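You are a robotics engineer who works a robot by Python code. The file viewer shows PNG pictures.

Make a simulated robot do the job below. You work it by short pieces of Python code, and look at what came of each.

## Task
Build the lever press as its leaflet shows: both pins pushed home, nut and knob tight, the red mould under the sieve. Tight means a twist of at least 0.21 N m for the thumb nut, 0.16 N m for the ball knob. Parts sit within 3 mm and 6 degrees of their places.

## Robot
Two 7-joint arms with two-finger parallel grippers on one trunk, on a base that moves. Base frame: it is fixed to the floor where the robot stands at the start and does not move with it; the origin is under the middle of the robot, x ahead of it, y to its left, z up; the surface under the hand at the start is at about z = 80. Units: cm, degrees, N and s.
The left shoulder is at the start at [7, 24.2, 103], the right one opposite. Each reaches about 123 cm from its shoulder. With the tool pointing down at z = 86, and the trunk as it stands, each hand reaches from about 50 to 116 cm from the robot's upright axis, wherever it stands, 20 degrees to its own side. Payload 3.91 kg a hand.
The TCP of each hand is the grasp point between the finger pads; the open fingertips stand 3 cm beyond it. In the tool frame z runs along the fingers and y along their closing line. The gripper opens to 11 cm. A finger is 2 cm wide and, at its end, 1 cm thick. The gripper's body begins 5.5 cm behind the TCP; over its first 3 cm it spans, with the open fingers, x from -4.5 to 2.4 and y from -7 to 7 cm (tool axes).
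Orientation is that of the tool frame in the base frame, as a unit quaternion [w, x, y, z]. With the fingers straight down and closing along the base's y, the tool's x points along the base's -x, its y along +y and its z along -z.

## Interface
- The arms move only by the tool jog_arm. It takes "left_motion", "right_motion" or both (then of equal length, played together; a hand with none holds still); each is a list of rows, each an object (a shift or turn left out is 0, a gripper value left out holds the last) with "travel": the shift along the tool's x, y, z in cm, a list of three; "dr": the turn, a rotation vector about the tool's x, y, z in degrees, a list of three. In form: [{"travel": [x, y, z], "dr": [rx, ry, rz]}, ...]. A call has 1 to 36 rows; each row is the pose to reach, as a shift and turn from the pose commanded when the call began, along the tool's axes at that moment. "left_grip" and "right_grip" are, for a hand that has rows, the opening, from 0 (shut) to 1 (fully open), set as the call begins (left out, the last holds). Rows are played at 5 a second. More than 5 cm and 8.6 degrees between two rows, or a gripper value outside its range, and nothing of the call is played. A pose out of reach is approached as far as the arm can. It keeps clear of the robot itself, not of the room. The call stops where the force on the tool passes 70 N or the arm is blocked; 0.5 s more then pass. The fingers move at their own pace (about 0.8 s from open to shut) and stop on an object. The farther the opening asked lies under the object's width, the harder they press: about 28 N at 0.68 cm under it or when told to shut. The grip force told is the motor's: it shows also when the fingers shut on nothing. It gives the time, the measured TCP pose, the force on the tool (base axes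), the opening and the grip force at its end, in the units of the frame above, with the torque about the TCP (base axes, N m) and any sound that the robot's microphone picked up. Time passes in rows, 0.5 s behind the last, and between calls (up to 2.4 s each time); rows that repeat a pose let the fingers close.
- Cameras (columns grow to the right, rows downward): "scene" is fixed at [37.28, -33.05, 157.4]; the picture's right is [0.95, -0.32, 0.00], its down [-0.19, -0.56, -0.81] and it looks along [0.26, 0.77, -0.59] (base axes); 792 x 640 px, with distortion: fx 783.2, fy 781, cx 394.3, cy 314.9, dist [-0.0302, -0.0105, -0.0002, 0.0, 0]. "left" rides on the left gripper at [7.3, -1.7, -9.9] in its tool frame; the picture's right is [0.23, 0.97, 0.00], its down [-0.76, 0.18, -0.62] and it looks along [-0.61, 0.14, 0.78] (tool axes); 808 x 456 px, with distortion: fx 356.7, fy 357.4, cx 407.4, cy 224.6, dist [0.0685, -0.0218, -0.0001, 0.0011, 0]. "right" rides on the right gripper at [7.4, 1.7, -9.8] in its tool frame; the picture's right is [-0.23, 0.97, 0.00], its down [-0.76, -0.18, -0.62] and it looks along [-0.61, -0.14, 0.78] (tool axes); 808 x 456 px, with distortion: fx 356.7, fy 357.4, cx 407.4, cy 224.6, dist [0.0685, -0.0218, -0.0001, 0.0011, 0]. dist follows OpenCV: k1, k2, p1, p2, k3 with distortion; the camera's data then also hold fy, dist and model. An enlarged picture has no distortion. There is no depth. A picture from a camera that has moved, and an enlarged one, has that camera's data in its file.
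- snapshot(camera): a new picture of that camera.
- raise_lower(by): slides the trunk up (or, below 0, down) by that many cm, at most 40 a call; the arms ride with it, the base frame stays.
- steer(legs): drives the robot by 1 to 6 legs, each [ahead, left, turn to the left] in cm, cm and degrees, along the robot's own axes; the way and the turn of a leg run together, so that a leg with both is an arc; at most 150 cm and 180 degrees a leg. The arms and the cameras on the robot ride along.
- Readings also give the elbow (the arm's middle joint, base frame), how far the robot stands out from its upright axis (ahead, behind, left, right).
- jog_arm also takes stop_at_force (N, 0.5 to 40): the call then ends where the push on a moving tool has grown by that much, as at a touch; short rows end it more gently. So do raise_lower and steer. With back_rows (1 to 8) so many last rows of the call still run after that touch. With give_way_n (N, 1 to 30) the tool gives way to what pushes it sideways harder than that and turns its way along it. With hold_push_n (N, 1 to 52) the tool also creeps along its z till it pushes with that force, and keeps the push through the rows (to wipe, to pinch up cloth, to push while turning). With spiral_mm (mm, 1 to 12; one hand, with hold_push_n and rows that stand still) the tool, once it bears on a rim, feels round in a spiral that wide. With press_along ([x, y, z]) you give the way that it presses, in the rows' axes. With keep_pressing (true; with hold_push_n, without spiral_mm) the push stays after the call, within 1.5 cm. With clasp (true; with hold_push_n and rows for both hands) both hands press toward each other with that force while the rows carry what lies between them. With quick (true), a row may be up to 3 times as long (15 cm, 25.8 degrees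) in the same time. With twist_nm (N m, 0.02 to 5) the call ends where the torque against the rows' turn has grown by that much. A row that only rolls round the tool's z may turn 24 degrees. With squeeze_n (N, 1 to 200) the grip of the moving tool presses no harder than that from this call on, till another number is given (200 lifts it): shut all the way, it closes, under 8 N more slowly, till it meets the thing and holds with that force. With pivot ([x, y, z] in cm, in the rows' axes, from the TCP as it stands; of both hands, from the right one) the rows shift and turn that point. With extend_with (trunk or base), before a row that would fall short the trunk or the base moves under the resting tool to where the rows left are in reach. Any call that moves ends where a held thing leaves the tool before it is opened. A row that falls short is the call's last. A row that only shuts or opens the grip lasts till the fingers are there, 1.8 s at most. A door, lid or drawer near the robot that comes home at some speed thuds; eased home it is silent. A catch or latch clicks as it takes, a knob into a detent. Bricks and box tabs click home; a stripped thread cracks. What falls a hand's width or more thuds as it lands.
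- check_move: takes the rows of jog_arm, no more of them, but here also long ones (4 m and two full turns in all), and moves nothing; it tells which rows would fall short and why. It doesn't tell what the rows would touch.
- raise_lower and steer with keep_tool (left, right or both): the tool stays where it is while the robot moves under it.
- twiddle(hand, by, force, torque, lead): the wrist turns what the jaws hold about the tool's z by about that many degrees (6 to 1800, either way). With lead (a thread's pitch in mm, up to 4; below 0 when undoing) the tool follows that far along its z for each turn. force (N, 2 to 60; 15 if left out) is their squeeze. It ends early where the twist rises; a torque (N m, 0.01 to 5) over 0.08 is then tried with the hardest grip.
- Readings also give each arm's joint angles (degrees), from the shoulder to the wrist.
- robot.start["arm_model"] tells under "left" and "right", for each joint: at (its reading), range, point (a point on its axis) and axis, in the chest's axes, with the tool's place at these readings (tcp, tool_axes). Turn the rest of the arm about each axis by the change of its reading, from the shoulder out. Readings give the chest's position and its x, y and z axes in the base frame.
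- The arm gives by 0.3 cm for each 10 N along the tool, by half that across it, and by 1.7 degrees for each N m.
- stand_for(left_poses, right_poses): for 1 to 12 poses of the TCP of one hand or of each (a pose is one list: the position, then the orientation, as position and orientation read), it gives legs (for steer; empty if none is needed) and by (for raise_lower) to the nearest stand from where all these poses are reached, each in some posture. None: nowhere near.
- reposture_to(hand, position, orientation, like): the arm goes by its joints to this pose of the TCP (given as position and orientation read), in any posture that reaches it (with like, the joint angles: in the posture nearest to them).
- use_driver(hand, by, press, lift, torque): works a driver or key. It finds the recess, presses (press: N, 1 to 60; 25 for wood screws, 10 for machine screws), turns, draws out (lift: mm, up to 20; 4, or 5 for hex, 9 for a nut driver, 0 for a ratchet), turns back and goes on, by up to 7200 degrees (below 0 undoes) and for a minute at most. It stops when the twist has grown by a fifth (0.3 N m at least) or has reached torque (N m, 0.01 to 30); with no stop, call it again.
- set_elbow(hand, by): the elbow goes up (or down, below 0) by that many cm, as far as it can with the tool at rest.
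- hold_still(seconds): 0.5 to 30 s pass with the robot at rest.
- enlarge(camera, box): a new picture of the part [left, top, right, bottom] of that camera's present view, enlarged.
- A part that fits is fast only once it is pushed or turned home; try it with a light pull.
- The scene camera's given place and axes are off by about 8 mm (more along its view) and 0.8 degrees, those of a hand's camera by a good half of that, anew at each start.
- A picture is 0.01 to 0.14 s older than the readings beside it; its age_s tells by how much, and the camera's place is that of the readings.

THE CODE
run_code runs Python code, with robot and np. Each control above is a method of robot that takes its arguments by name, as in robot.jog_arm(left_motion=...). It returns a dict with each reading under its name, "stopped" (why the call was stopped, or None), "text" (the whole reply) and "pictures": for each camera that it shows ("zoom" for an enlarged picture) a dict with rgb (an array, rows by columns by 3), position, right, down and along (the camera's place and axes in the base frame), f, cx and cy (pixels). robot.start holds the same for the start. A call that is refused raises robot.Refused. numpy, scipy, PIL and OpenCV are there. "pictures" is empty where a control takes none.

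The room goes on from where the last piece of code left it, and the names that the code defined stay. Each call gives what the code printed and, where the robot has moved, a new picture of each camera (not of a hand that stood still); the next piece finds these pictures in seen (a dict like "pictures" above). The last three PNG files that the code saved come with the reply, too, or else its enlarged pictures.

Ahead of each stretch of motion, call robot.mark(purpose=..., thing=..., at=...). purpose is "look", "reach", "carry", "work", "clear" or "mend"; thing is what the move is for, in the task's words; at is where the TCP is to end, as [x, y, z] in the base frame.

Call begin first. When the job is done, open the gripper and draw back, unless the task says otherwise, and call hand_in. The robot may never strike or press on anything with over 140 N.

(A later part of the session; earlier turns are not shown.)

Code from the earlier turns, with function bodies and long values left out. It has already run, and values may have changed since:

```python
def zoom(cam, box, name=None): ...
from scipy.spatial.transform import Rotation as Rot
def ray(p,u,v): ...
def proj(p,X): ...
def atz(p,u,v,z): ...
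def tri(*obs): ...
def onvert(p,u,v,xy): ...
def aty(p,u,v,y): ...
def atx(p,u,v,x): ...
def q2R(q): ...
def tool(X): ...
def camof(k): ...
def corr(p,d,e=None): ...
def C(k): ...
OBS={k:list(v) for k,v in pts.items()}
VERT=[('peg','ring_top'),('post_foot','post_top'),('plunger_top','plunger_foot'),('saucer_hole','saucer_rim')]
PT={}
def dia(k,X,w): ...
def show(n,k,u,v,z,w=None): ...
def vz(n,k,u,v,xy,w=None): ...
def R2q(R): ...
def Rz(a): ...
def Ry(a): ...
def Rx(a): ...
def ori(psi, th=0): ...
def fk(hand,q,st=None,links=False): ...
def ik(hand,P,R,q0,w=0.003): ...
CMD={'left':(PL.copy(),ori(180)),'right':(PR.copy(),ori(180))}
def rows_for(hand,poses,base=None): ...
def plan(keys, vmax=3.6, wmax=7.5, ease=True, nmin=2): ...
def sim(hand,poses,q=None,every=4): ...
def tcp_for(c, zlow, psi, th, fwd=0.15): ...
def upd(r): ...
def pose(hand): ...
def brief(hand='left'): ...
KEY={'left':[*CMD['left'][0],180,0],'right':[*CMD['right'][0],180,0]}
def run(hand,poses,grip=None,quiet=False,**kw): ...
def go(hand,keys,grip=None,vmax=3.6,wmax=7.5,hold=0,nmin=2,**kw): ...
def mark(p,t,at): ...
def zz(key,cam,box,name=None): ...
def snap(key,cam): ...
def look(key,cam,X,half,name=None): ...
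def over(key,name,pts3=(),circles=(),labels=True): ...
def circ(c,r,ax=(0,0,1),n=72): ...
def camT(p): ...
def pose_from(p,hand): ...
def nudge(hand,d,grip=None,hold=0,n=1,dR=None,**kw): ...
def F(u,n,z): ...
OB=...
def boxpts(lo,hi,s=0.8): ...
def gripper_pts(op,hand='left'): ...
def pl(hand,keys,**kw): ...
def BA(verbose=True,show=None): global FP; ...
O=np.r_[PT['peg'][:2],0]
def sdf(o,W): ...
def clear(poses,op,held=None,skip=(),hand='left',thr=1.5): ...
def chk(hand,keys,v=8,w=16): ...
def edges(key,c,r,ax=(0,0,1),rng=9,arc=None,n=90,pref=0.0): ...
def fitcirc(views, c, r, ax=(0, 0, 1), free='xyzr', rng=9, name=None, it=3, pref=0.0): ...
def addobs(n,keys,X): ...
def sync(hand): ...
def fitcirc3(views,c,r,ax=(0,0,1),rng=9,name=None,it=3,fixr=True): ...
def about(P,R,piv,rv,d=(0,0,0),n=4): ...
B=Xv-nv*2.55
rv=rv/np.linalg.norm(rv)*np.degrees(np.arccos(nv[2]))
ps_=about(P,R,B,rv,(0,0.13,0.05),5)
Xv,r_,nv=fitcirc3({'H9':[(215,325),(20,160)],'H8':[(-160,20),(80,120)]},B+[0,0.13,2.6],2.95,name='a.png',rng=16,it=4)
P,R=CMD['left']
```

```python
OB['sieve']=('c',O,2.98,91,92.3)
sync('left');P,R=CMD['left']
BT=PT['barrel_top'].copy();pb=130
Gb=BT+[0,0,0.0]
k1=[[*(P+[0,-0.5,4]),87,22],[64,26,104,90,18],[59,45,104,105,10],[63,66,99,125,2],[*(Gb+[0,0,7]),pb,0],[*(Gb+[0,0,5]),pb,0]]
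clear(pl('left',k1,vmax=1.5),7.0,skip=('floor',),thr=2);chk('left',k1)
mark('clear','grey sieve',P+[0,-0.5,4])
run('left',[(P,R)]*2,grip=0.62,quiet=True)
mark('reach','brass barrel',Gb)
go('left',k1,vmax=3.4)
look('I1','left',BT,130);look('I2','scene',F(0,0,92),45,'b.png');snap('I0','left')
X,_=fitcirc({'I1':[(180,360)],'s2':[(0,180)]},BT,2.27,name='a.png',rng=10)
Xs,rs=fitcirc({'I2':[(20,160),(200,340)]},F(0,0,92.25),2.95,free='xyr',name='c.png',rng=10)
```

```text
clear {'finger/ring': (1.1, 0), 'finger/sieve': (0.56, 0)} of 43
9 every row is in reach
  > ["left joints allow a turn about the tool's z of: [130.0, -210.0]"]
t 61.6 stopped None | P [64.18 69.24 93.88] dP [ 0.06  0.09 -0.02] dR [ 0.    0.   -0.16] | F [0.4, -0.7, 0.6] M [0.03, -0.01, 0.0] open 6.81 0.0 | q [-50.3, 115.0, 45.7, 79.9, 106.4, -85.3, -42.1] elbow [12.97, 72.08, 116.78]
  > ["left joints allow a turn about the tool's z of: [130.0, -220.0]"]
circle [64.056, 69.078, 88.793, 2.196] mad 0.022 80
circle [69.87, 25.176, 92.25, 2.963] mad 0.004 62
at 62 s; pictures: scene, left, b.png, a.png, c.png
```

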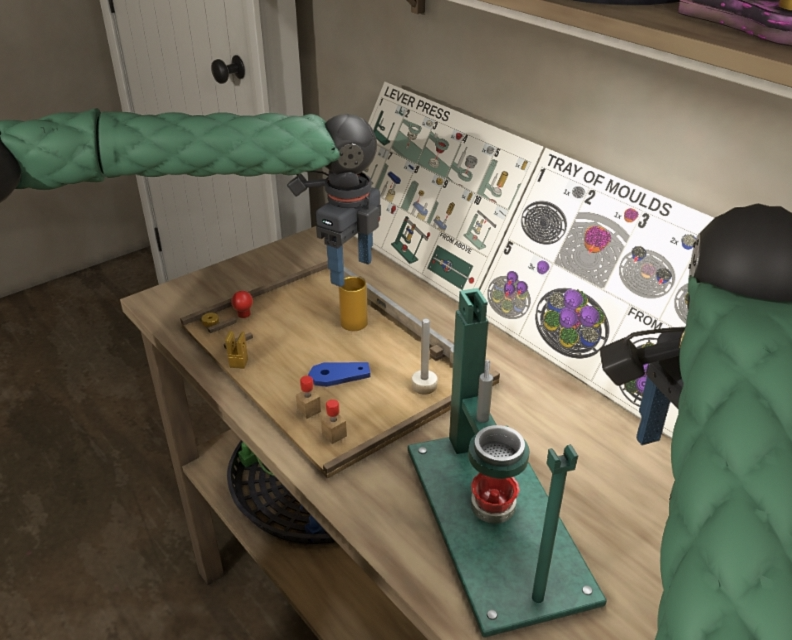

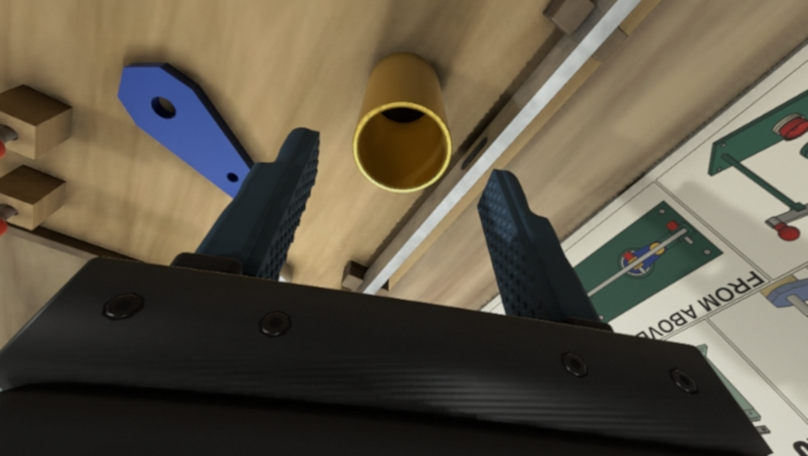

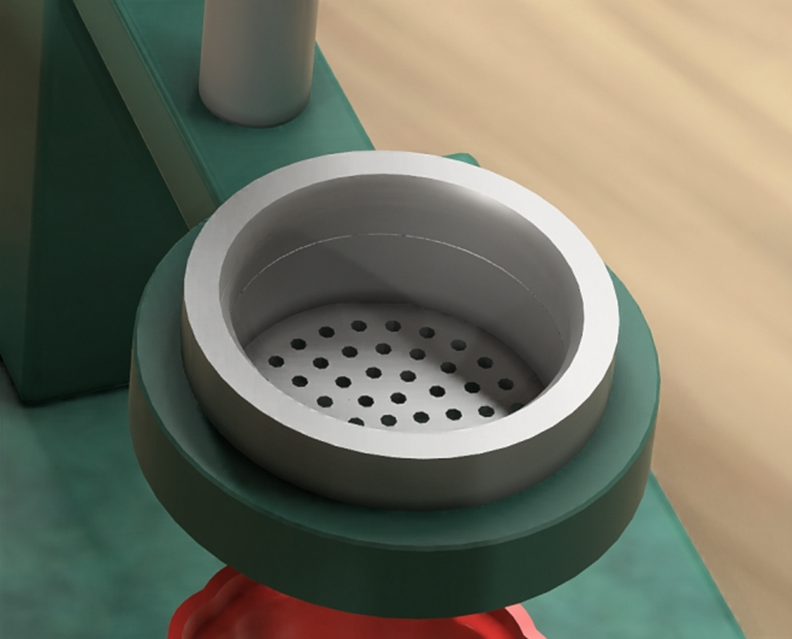

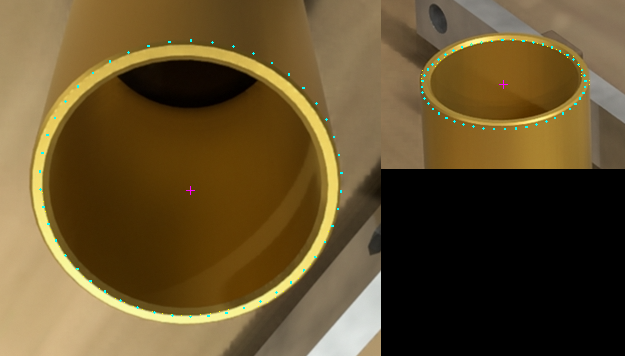

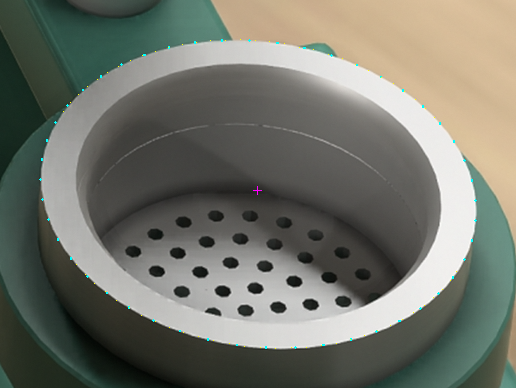

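```python
X,rb=fitcirc({'I1':[(180,360)],'s2':[(0,180)]},[64.08,69.1,88.85],2.29,name='a.png',rng=5,pref=0.8)
BT=(X+PT['barrel_top'])/2;print(BT)
sync('left');Gb=BT.copy()
go('left',[[*Gb,pb,0]],vmax=1.8,grip=0.53)
nudge('left',[0,0,0],grip=0.0,hold=1,squeeze_n=25)
look('I3','left',BT-[0,0,3],150,'b.png');look('I4','scene',BT-[0,0,3],55,'c.png')
```

```text
circle [64.055, 69.101, 88.881, 2.328] mad 0.019 75
[64.09 69.12 88.89]
t 62.9 stopped None | P [64.11 69.06 88.81] dP [ 0.02 -0.06 -0.08] dR [-0.01  0.26 -0.16] | F [0.2, 0.1, -0.1] M [-0.04, 0.01, 0.02] open 5.8 0.1 | q [-51.0, 115.7, 40.6, 80.9, 107.8, -79.5, -42.2] elbow [13.8, 71.75, 116.78]
  > ["left joints allow a turn about the tool's z of: [130.0, -240.0]"]
t 64.0 stopped None | P [64.09 69.06 88.8 ] dP [ 0.   -0.06 -0.09] dR [0.   0.   0.31] | F [0.2, -0.8, 0.4] M [-0.06, 0.03, 0.0] open 4.53 25.6 | q [-51.0, 115.5, 40.5, 81.0, 107.7, -79.2, -41.9] elbow [13.49, 71.97, 116.4]
  > ["left joints allow a turn about the tool's z of: [130.0, -240.0]"]
at 64 s; pictures: scene, left, a.png, b.png, c.png
```

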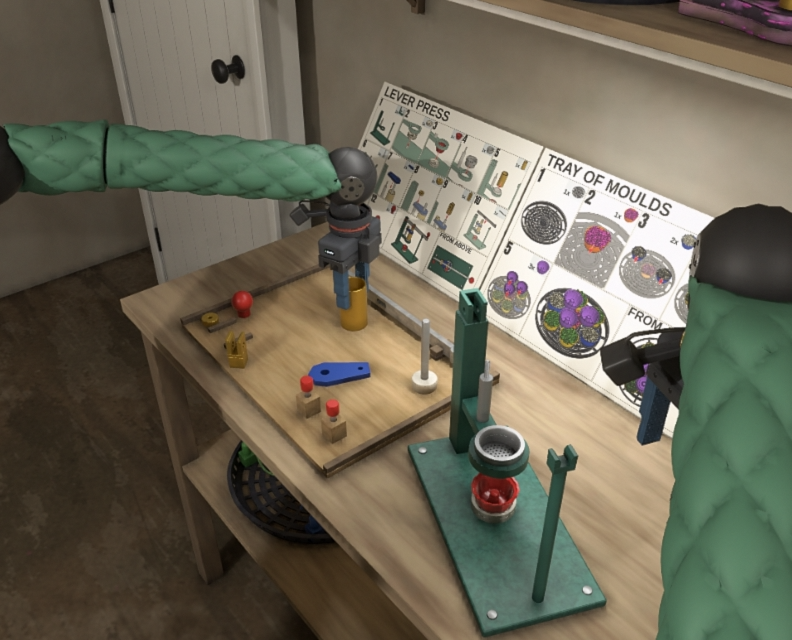

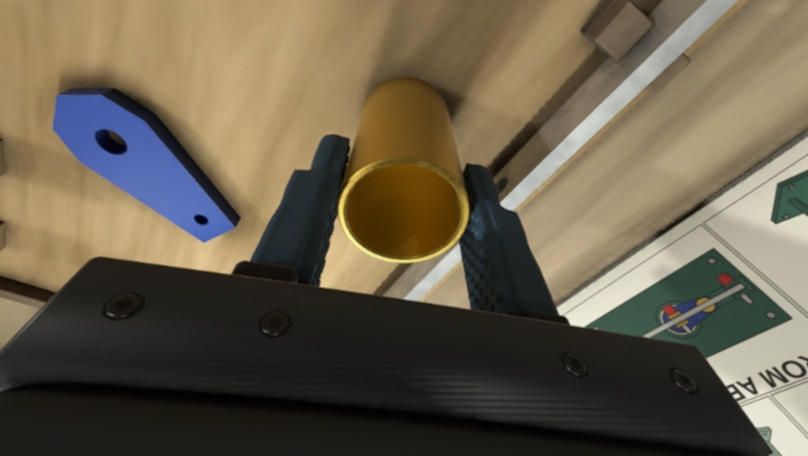

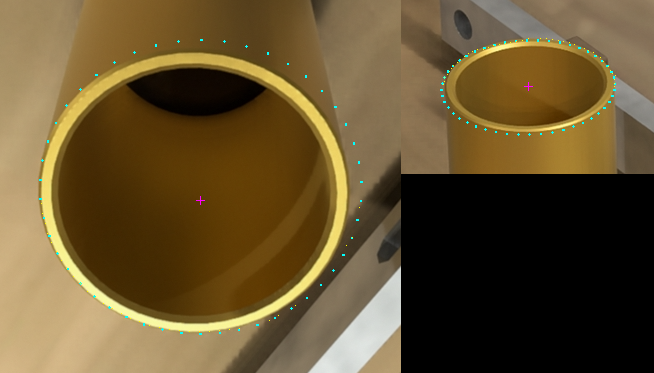

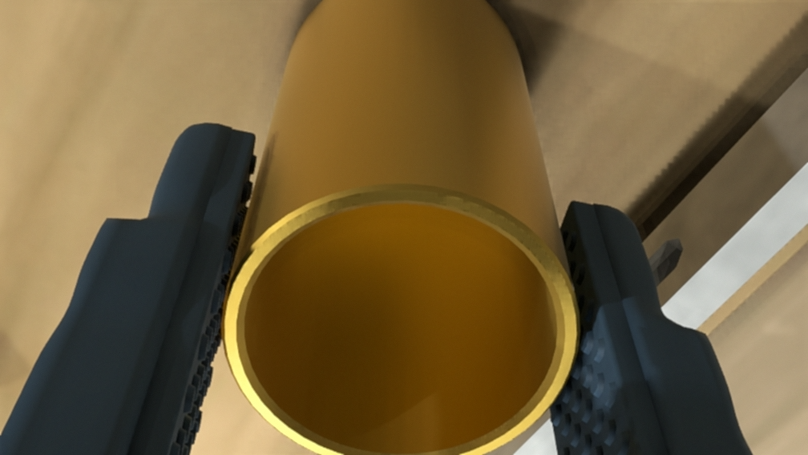

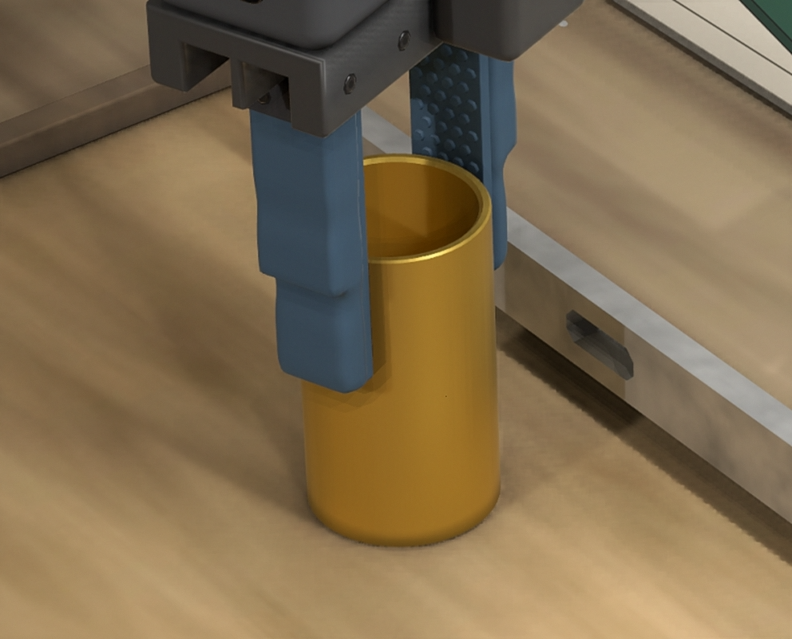

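```python
sync('left');P,R=CMD['left'];CB=R.T@(BT-P)
held=(np.vstack([circ(BT-[0,0,z],2.27,n=24) for z in (0,4,7.85)])-P)@R
OB.pop('barrel');OB['sieve']=('c',O,2.98,91,92.45)
Gp=F(0,0,92.4+7.85+1.3)-ori(pb,0)@CB
keys=[[*(P+[-0.2,-0.3,4]),pb,0],[61.5,58,99,pb,0],[59.5,38,103,pb,0],[63,27,103.5,pb,0],[*(Gp+[-1.5,0,0.9]),pb,0],[*Gp,pb,0]]
clear(pl('left',keys,vmax=1.5),4.55,held,skip=('floor',),thr=2);chk('left',keys)
mark('carry','brass barrel into the sieve',Gp-[0,0,3.6])
go('left',keys,vmax=3.3)
P,R=pose('left');X=P+R@CB
zz('J1','left',[290,20,510,280],'a.png');look('J2','scene',X+[0,0,-6],55,'b.png')
over('J2','b.png',[],[(X-[0,0,7.85],2.27),(X,2.27),(F(0,0,92.42),2.96)]);over('J1','a.png',[],[(X-[0,0,7.85],2.27),(X,2.27),(F(0,0,92.42),2.96)])
```

```text
clear {'held/sieve': (1.25, 39)} of 40
9 every row is in reach
t 68.3 stopped None | P [ 69.69  24.95 101.57] dP [-0.1  -0.04  0.11] dR [-0.15 -0.06 -0.31] | F [-0.3, 0.9, -2.7] M [-0.03, 0.03, 0.02] open 4.53 25.3 | q [-50.8, 143.5, 51.1, 90.4, 120.7, -78.1, -10.2] elbow [28.74, 54.24, 129.5]
  > ["left joints allow a turn about the tool's z of: [160.0, -180.0]"]
at 68 s; pictures: scene, left, b.png, a.png
```

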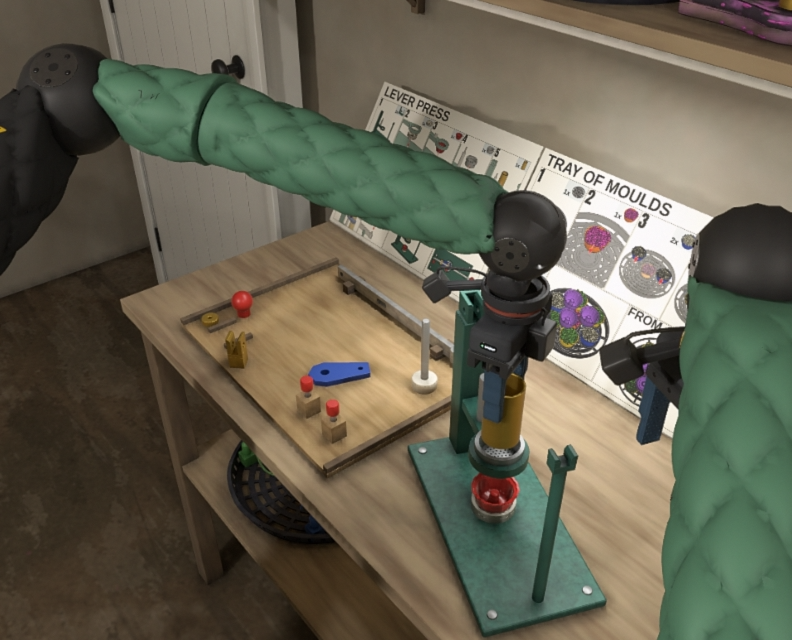

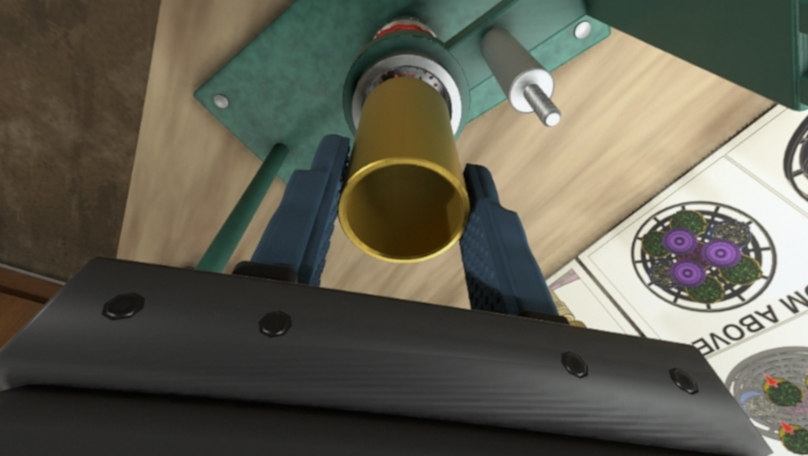

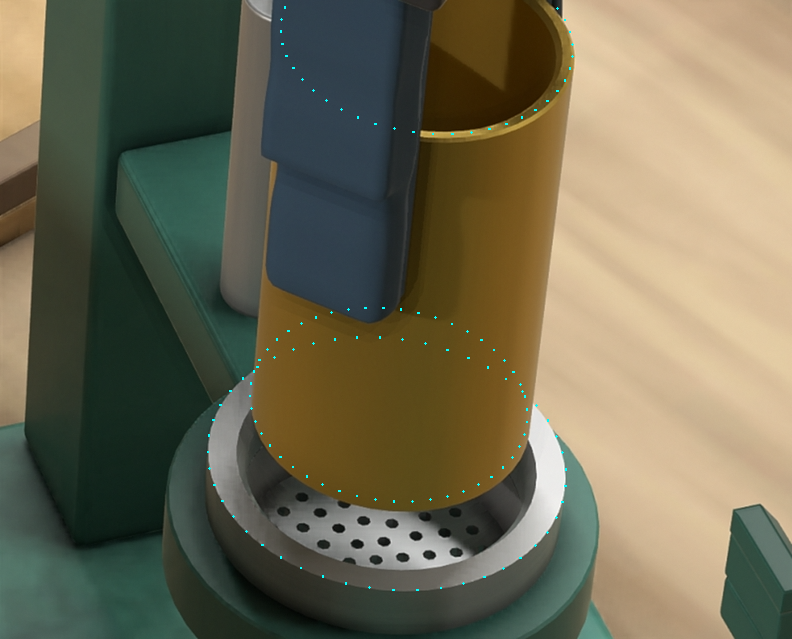

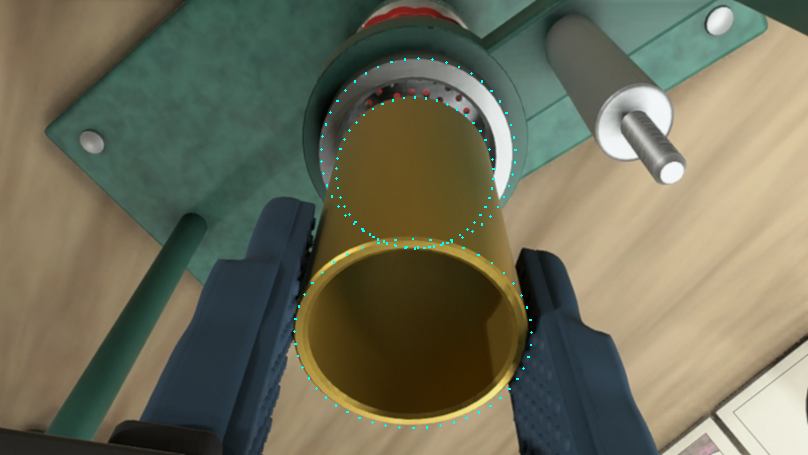

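```python
zz('J3','left',[325,35,485,135]);zz('J4','left',[470,20,630,140])
Xb,_=fitcirc({'J3':[(25,155)],'J2':[(190,350)]},X-[0,0,8.0],2.26,name='a.png',rng=10)
Xs,_=fitcirc({'J3':[(-10,170)],'I2':[(20,160),(200,340)]},F(0,0,92.42),2.96,name='b.png',rng=8)
print(Xb-Xs);over('J4','c.png',['stud_top','stud_sh','scr_c'])
```

```text
circle [69.695, 24.906, 93.695, 2.294] mad 0.005 67
circle [69.744, 24.959, 92.493, 2.953] mad 0.005 106
[-0.05 -0.05  1.2 ]
J4 stud_top 438.3 358.3
J4 stud_sh 356.8 255.1
J4 scr_c 534.1 44.2
at 68 s; pictures: a.png, b.png, c.png
```

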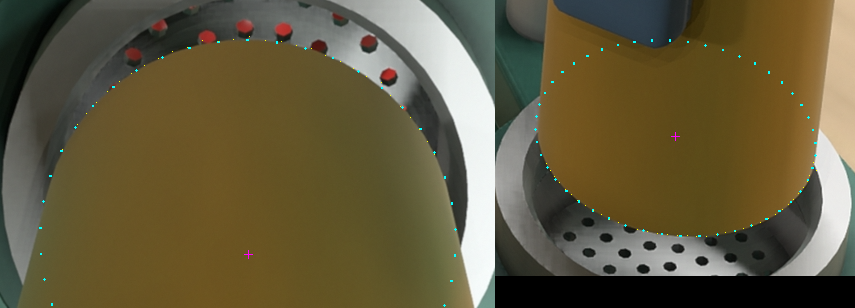

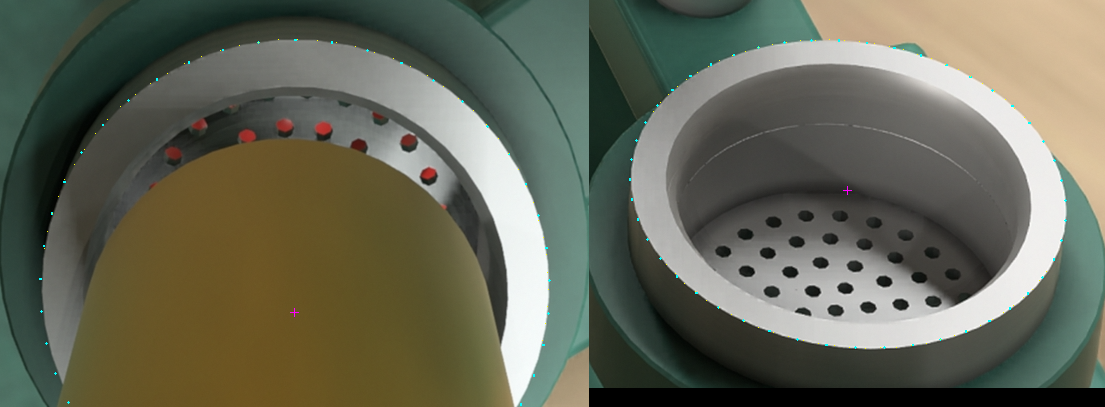

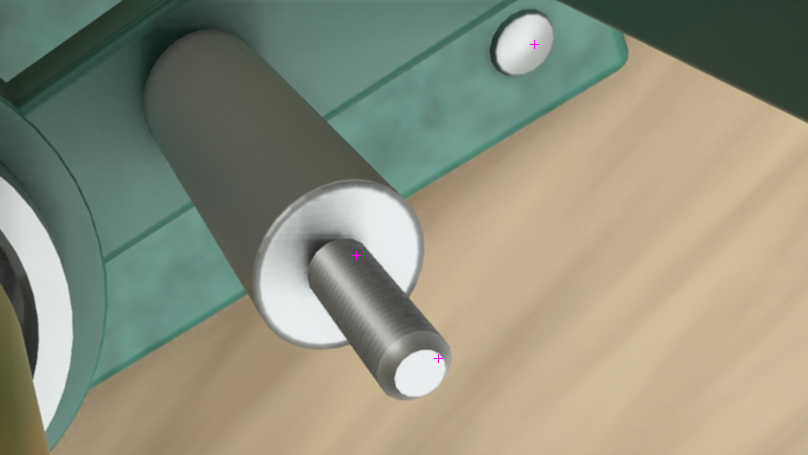

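```python
OBS['stud_top'].append(('J4',421,373));OBS['stud_sh'].append(('J4',339,264));OBS['scr_c'].append(('J4',525,44))
OBS['scr_b'].append(('J1',93,142))
addobs('sieve_in',['J3','I2'],Xs);VERT.append(('peg','sieve_in'))
P,R=CMD['left']
run('left',[(P+np.array([0.05,0.05,z]),R) for z in (-0.4,-0.85,-1.2,-1.5,-1.85,-2.25,-2.65,-3.0,-3.3,-3.55,-3.75,-3.95)],stop_at_force=9)
look('J5','scene',F(0,0,94),55,'b.png')
BA(show=['stud_top','stud_sh','ring_top','peg','sieve_in','col_hole','post_top'])
```

```text
t 70.9 stopped None | P [69.61 25.01 98.05] dP [-0.23 -0.03  0.54] dR [-0.15 -0.06 -0.31] | F [0.2, 0.0, 6.0] M [-0.01, 0.09, -0.03] open 4.53 25.5 | q [-52.5, 143.4, 50.1, 91.6, 119.4, -75.4, -9.6] elbow [29.19, 54.2, 128.5]
  > ["left joints allow a turn about the tool's z of: [160.0, -180.0]"]
cost 469.3 FP [0.97 0.06 2.94] ('scene', [0.18, -0.0, -2.01, 0.71, -0.36, -0.02]) ('left', [0.11, -0.02, 0.05, -0.2, 0.03, 0.14]) ('right', [0.15, 0.49, 0.87, -0.74, -0.33, 0.48])
PE {8: [-0.01, -0.0, -0.0, 0.0, -0.02, -0.0], 15: [-0.0, -0.0, -0.0, 0.0, -0.0, -0.0], 18: [0.09, 0.12, 0.05, 0.02, -0.13, 0.06], 27: [0.03, -0.06, -0.02, -0.09, 0.21, -0.04]}
stud_top [ 70.06  30.53 100.62]
stud_sh [70.06 30.55 98.11]
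ring_top [69.82 24.97 91.46]
peg [69.79 25.   81.74]
sieve_in [69.8  25.03 92.43]
col_hole [ 69.2   36.04 104.39]
post_top [ 68.95  10.92 102.08]
[('ring_top', 'H1', [-3.2, -2.4]), ('scr_b', 's7', [-2.6, 0.8]), ('scr_b', 'J1', [164.0, 166.1])]
at 71 s; pictures: scene, left, b.png
```

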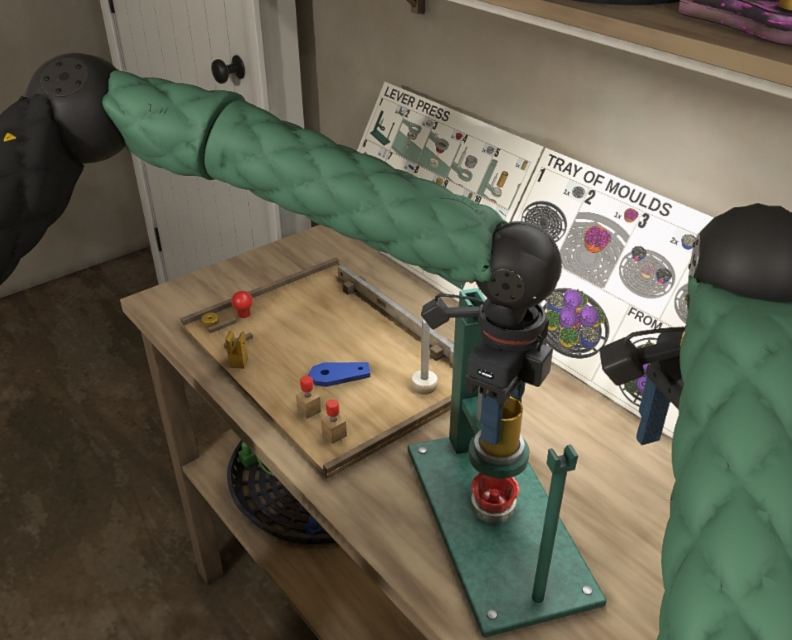

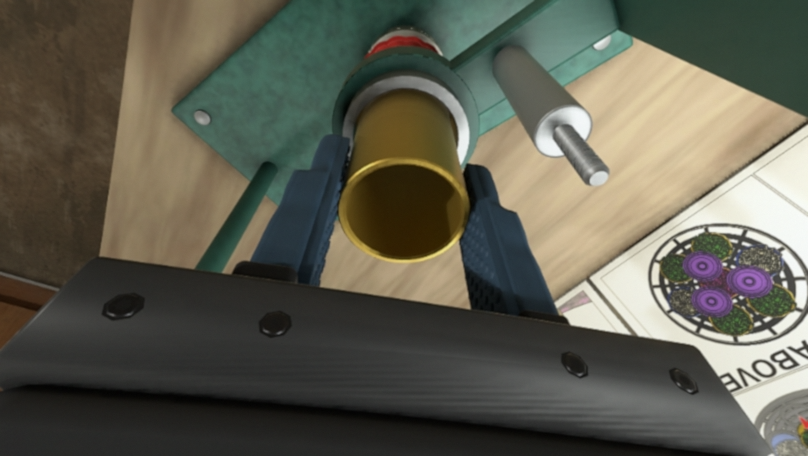

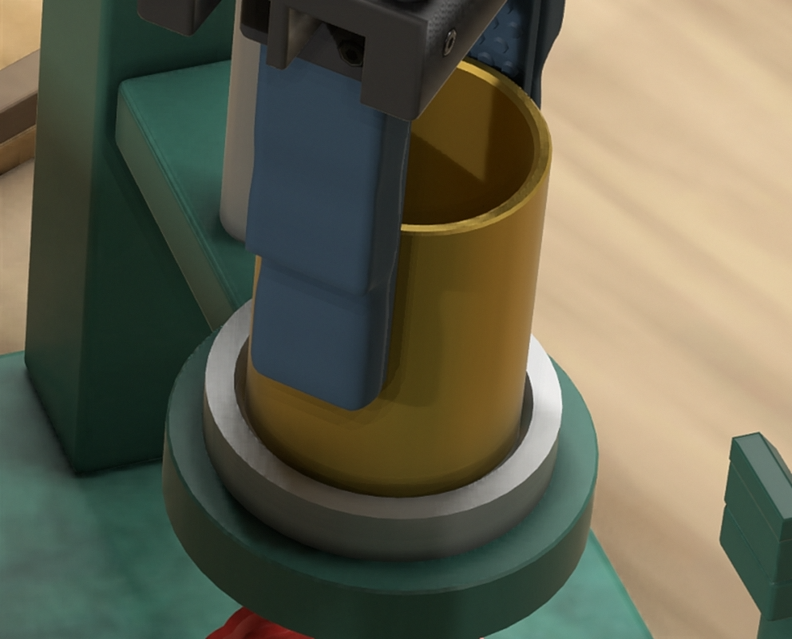

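```python
OBS['scr_b'].pop();OBS['scr_a'].append(('J1',93,142));BA(show=['stud_top','stud_sh','ring_top','peg','sieve_in','col_hole','post_top','plunger_top'])
O=np.r_[(PT['peg'][:2]+PT['ring_top'][:2])/2,0]
OB['barrel']=('c',O,2.3,91,98.1)
sync('left');P,R=CMD['left']
PLT=PT['plunger_top'].copy()
k1=[[*(P+[0,0,4.5]),pb,0],[64.5,27.5,105,pb,0],[61.5,38,105,pb,0],[66,48,102,pb,0],[*(PLT+[0,0,4.5]),pb,0]]
clear(pl('left',k1,vmax=1.5),5.6,skip=('floor',),thr=2);chk('left',k1)
mark('clear','brass barrel',P+[0,0,4.5])
run('left',[(P+[0,0,0.1],R)]*2,grip=0.51,quiet=True)
mark('reach','plunger',PLT)
go('left',k1,vmax=3.3)
look('K1','left',PLT-[0,0,3],120);over('K1','a.png',['plunger_top','plunger_foot']);look('K2','scene',F(0,0,95),55,'b.png')
```

```text
cost 33.6 FP [0.96 0.05 2.94] ('scene', [0.17, -0.0, -2.02, 0.7, -0.36, -0.04]) ('left', [0.13, -0.01, 0.07, -0.14, -0.03, 0.15]) ('right', [0.15, 0.49, 0.89, -0.73, -0.33, 0.48])
PE {8: [-0.01, 0.0, -0.0, -0.0, -0.01, -0.0], 15: [0.0, 0.0, 0.0, -0.0, 0.0, 0.0], 18: [0.07, 0.13, 0.05, 0.02, -0.14, 0.05], 27: [0.03, -0.05, -0.03, -0.05, 0.1, 0.03]}
stud_top [ 70.06  30.51 100.64]
stud_sh [70.05 30.53 98.13]
ring_top [69.81 24.96 91.47]
peg [69.78 25.   81.75]
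sieve_in [69.78 25.01 92.44]
col_hole [ 69.2   36.05 104.38]
post_top [ 68.97  10.94 102.06]
plunger_top [69.66 49.95 93.31]
[('ring_top', 'H1', [-3.0, -2.4])]
clear {'finger/barrel': (0.41, 1), 'finger/stud2': (1.44, 4)} of 28
6 every row is in reach
  > ["left joints allow a turn about the tool's z of: [160.0, -180.0]"]
t 75.1 stopped None | P [69.63 50.07 97.45] dP [-0.03  0.12 -0.36] dR [0.26 0.01 0.2 ] | F [0.1, -0.3, -0.2] M [-0.03, 0.01, -0.02] open 5.63 0.1 | q [-49.7, 128.6, 44.4, 84.9, 114.5, -80.7, -28.0] elbow [20.88, 65.01, 124.07]
  > ["left joints allow a turn about the tool's z of: [140.0, -210.0]"]
K1 plunger_top 402.3 323.3
K1 plunger_foot 403.3 63.2
at 75 s; pictures: scene, left, a.png, b.png
```

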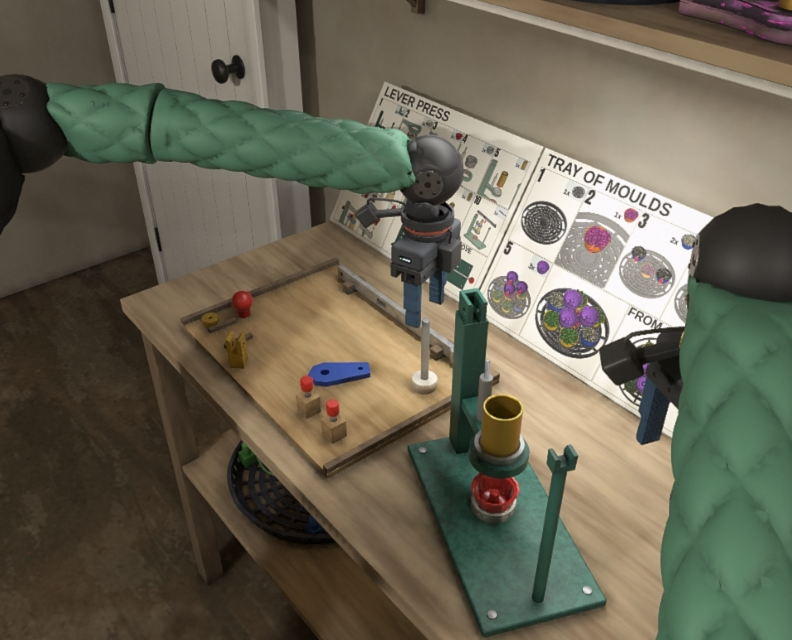

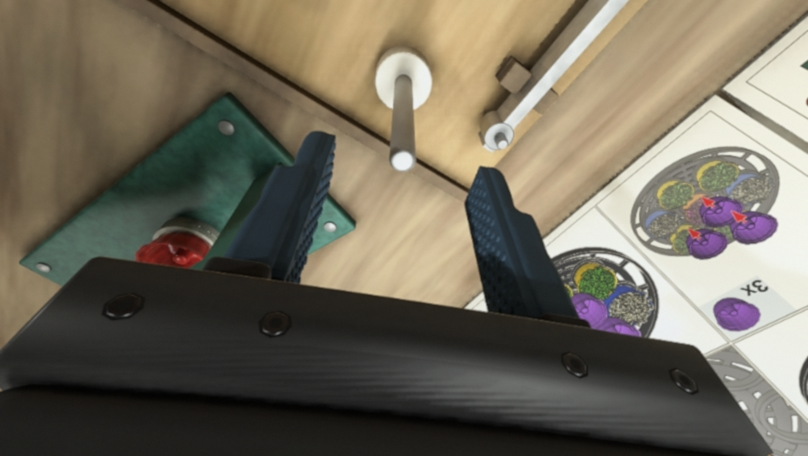

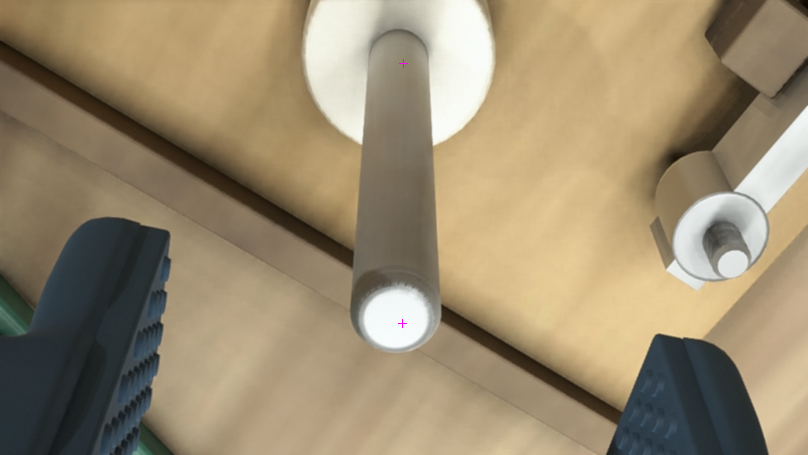

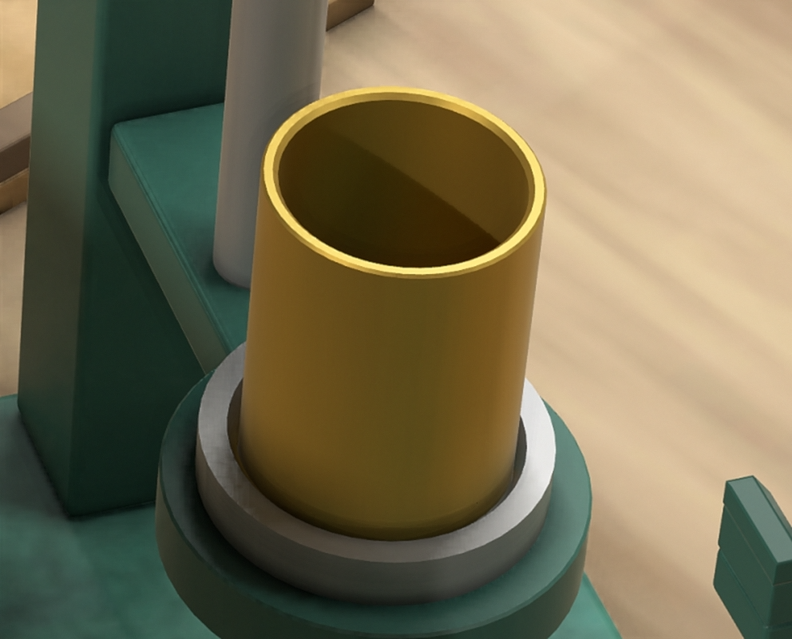

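```python
OBS['plunger_top'].append(('K1',396,317));OBS['lever_stud'].append(('K1',733,263));OBS['lever_boss'].append(('K1',720,236))
X=atz(C('K1'),396,317,PLT[2]);print(X-PLT);PLT=(PLT+X)/2
sync('left')
go('left',[[*PLT,pb,0]],vmax=1.8,grip=0.25)
nudge('left',[0,0,0],grip=0.0,hold=1,squeeze_n=200)
look('K3','left',PLT-[0,0,4],150,'b.png');look('K4','scene',PLT-[0,0,5],70,'c.png')
```

```text
[-0.12 -0.01  0.  ]
t 76.2 stopped None | P [69.6  49.81 93.38] dP [ 0.   -0.13  0.07] dR [-0.1   0.05 -0.05] | F [-0.4, -0.5, 0.4] M [0.02, 0.0, 0.0] open 2.94 0.1 | q [-52.0, 128.4, 43.6, 86.0, 113.6, -77.3, -27.5] elbow [21.36, 65.06, 122.6]
  > ["left joints allow a turn about the tool's z of: [140.0, -210.0]"]
t 76.9 stopped None | P [69.6  49.83 93.36] dP [ 0.   -0.11  0.05] dR [-0.06  0.15 -0.05] | F [-0.2, 0.2, 0.1] M [0.03, -0.04, -0.03] open 1.15 27.5 | q [-52.1, 128.4, 43.7, 85.9, 113.7, -77.4, -27.6] elbow [21.46, 64.93, 122.41]
  > ["left joints allow a turn about the tool's z of: [140.0, -210.0]"]
at 77 s; pictures: scene, left, b.png, c.png
```

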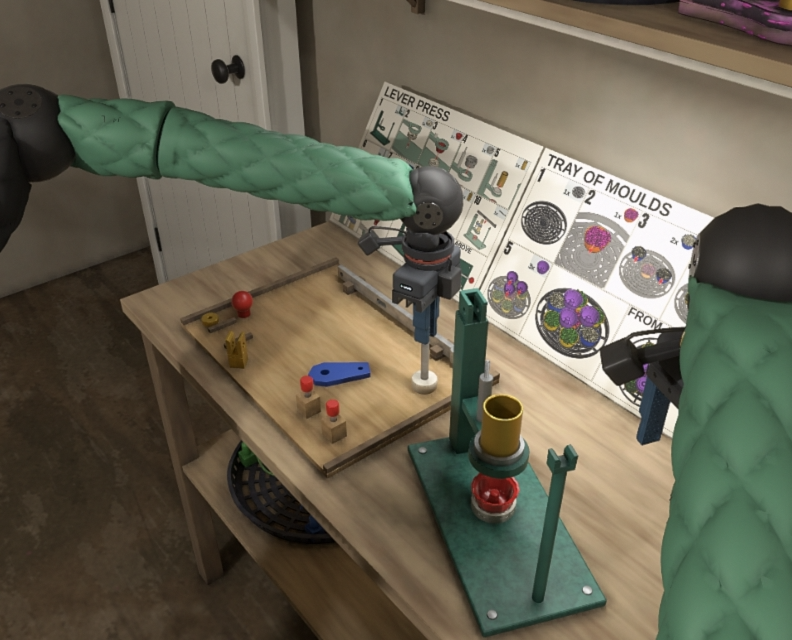

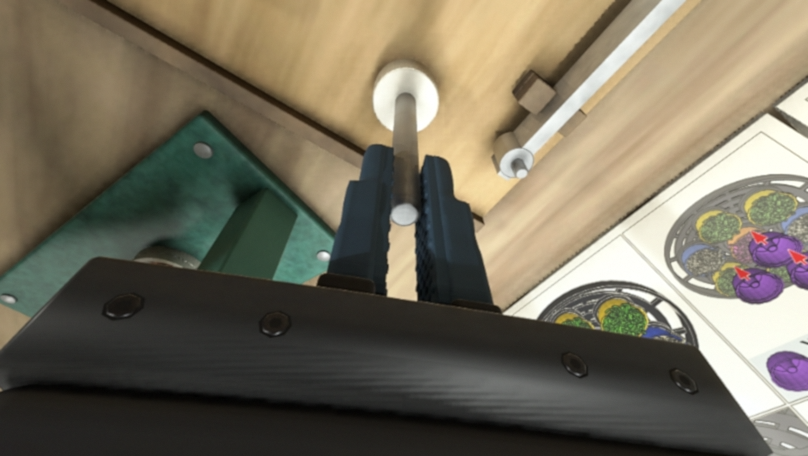

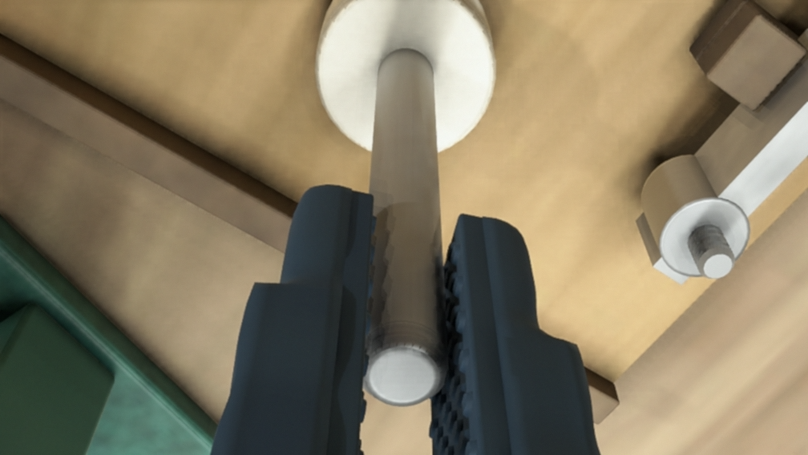

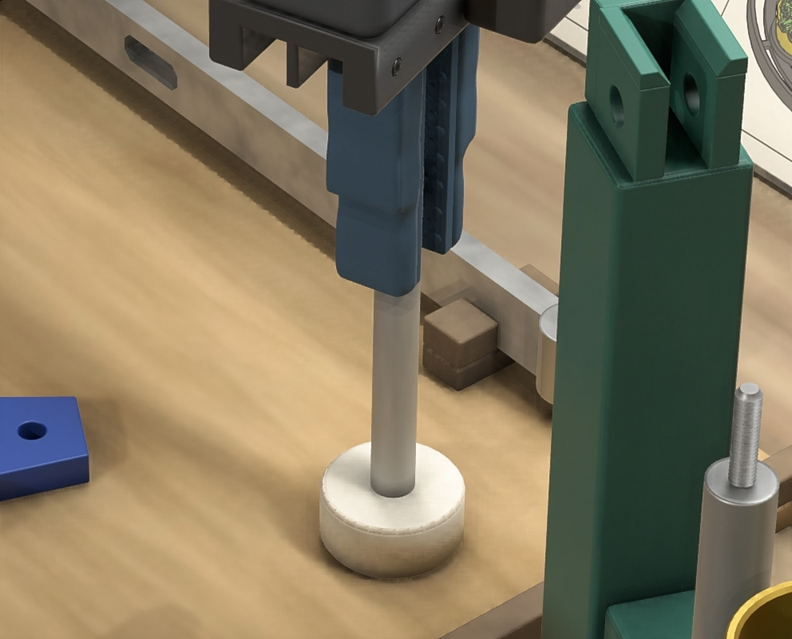

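```python
sync('left');P,R=CMD['left'];HB=np.r_[PLT[:2],81.03];CP=R.T@(HB-P);print(CP)
held=(np.vstack([circ(HB+[0,0,z],1.95,n=24) for z in (0,1.6)]+[circ(HB+[0,0,z],0.6,n=8) for z in (3,5,7,9)])-P)@R
OB.pop('plunger');OB.pop('plunger_h')
Gp=F(0,0,98.1+1.1)-ori(pb,0)@CP
keys=[[*(P+[-0.3,0,4]),pb,0],[65.5,47,106,pb,0],[62.5,37,112,pb,0],[64.5,27.5,113.3,pb,0],[*(Gp+[-1.3,0.2,0.9]),pb,0],[*Gp,pb,0]]
clear(pl('left',keys,vmax=1.5),1.2,held,skip=('floor',),thr=2.5);chk('left',keys)
mark('carry','plunger into the barrel',Gp-[0,0,9])
go('left',keys,vmax=3.3)
P,R=pose('left');X=P+R@CP
zz('L1','left',[325,30,485,150]);look('L2','scene',X,45)
over('L2','b.png',[],[(X,1.95),(X+[0,0,1.6],1.95),(F(0,0,98.1),2.29)]);over('L1','a.png',[],[(X,1.95),(X+[0,0,1.6],1.95),(F(0,0,98.1),2.29)])
```

```text
[ 0.05  0.07 12.28]
clear {'held/barrel': (1.09, 29)} of 30
7 every row is in reach
t 80.8 stopped None | P [ 69.82  24.77 111.36] dP [ 0.04 -0.13 -0.12] dR [-0.1   0.05 -0.05] | F [-0.7, 0.4, -1.3] M [0.01, -0.03, -0.02] open 1.15 28.3 | q [-46.2, 145.4, 52.7, 85.3, 125.0, -85.1, -12.4] elbow [26.74, 52.65, 133.17]
  > ["left joints allow a turn about the tool's z of: [160.0, -180.0]"]
at 81 s; pictures: scene, left, b.png, a.png
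```

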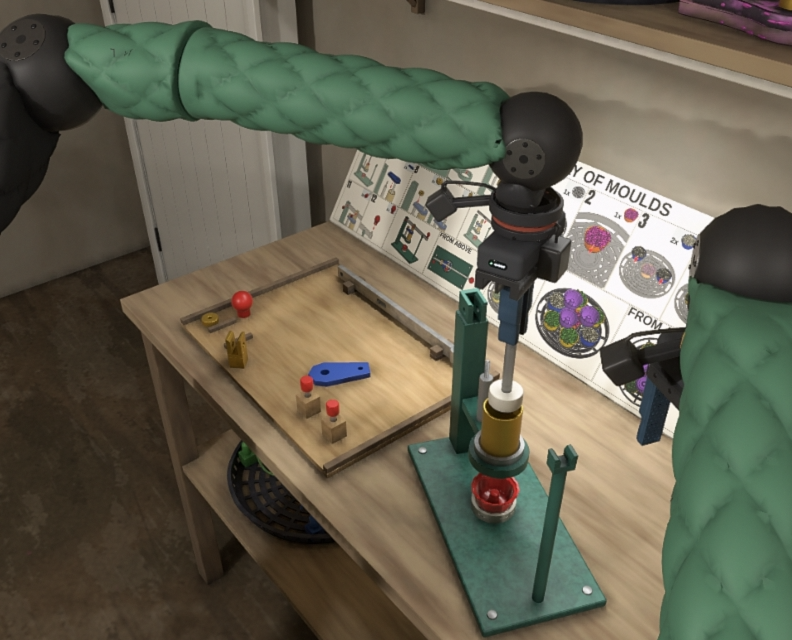

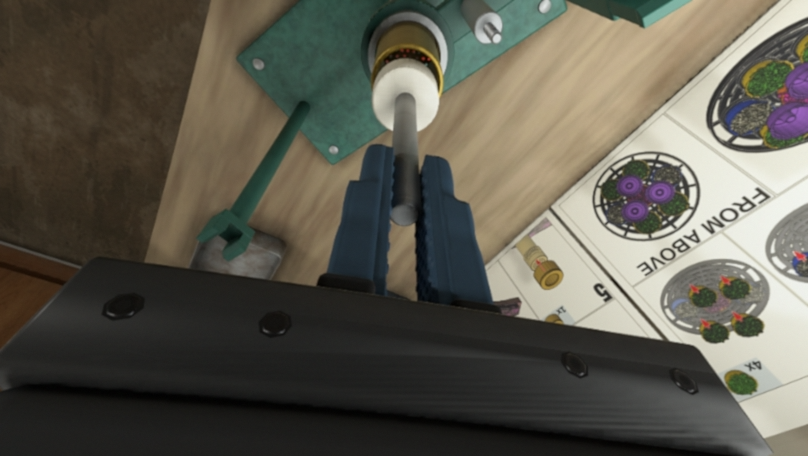

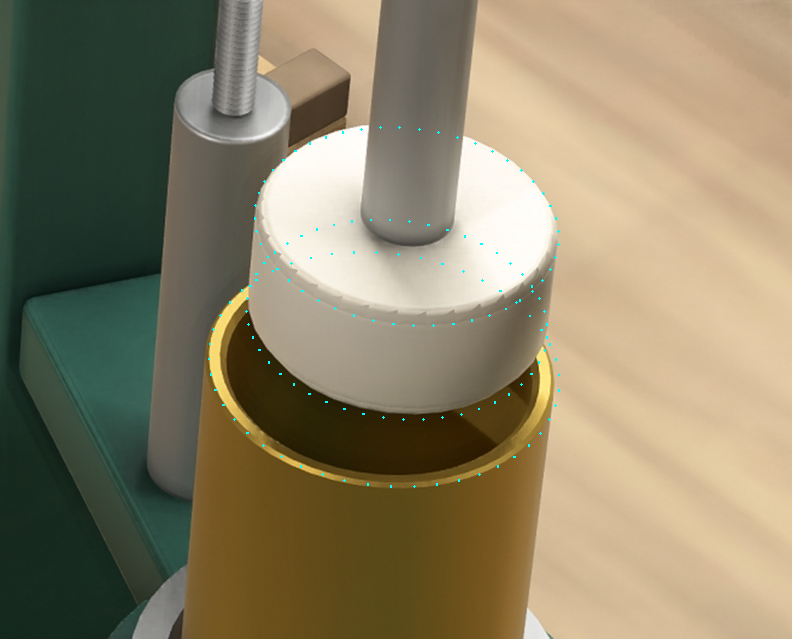

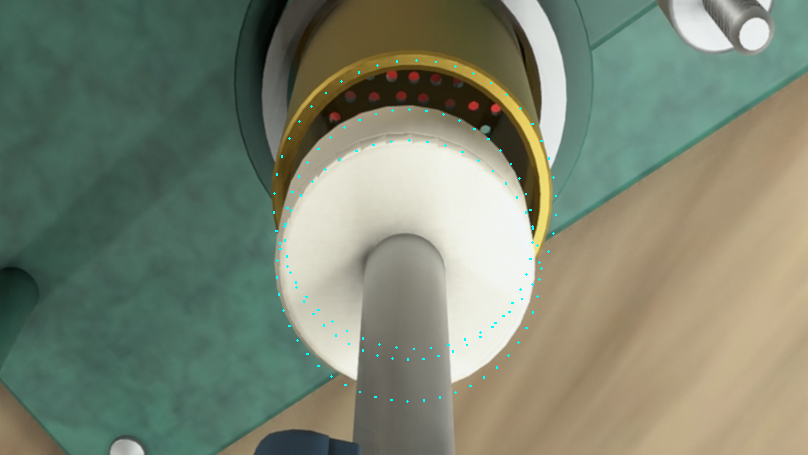

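```python
Xh,_=fitcirc({'L1':[(25,155)],'L2':[(195,345)]},X+[-0.05,0.05,0.15],1.95,name='a.png',rng=8)
Xh2,_=fitcirc({'L1':[(200,245),(295,340)],'L2':[(15,60),(115,165)]},X+[-0.05,0.05,1.55],1.95,rng=8)
Xb,_=fitcirc({'L1':[(0,20),(165,185)],'L2':[(140,180),(0,15)],'K2':[(10,170)]},F(0,0,98.1)+[-0.05,0,0],2.29,name='b.png',rng=6,pref=0.5)
Xb2,_=fitcirc({'L1':[(20,160)],'L2':[(180,350)],'K2':[(190,350)]},F(0,0,98.1)+[-0.08,0.05,0],2.06,name='c.png',rng=7,pref=-0.3)
print(Xh-Xb,Xh2-Xb,Xh-Xb2)
```

```text
circle [69.74, 24.824, 99.247, 1.976] mad 0.010 59
circle [69.75, 24.856, 100.815, 1.818] mad 0.011 37
circle [69.723, 24.956, 98.163, 2.25] mad 0.006 58
circle [69.743, 25.015, 98.127, 2.093] mad 0.006 109
[ 0.02 -0.13  1.08] [ 0.03 -0.1   2.65] [-0.   -0.19  1.12]
at 81 s; pictures: a.png, b.png, c.png
```

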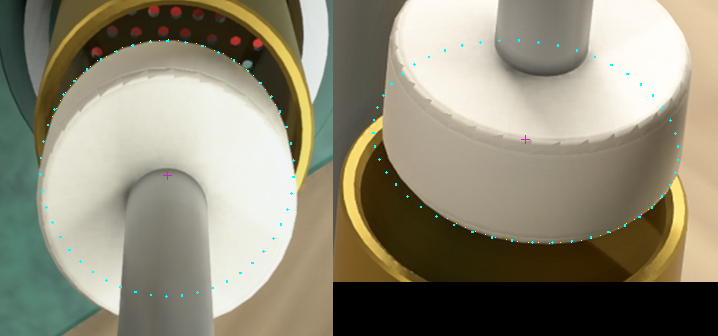

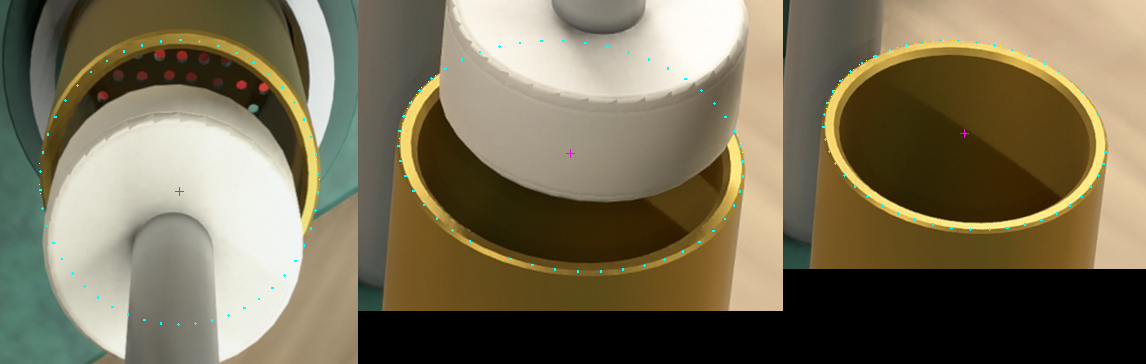

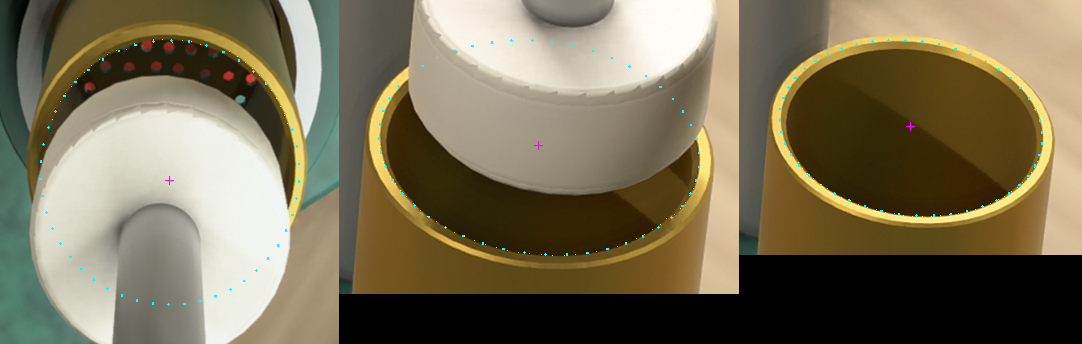

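```python
P,R=CMD['left']
zs=[-0.3,-0.6,-0.85,-1.1,-1.4,-1.8]+list(np.linspace(-2.3,-8.3,7))+[-8.6,-8.85,-9.05,-9.25]
run('left',[(P+np.array([0.0,0.15,z]),R) for z in zs],stop_at_force=7)
look('L3','scene',F(0,0,99),55,'b.png')
```

```text
t 85.6 stopped None | P [ 69.83  24.96 102.44] dP [ 0.05 -0.09  0.21] dR [-0.25 -0.26  0.1 ] | F [0.6, -0.2, 5.6] M [-0.01, 0.03, 0.04] open 1.15 27.8 | q [-49.8, 144.0, 50.3, 89.9, 121.7, -77.9, -10.5] elbow [28.1, 53.94, 130.29]
  > ["left joints allow a turn about the tool's z of: [160.0, -180.0]"]
at 86 s; pictures: scene, left, b.png
```

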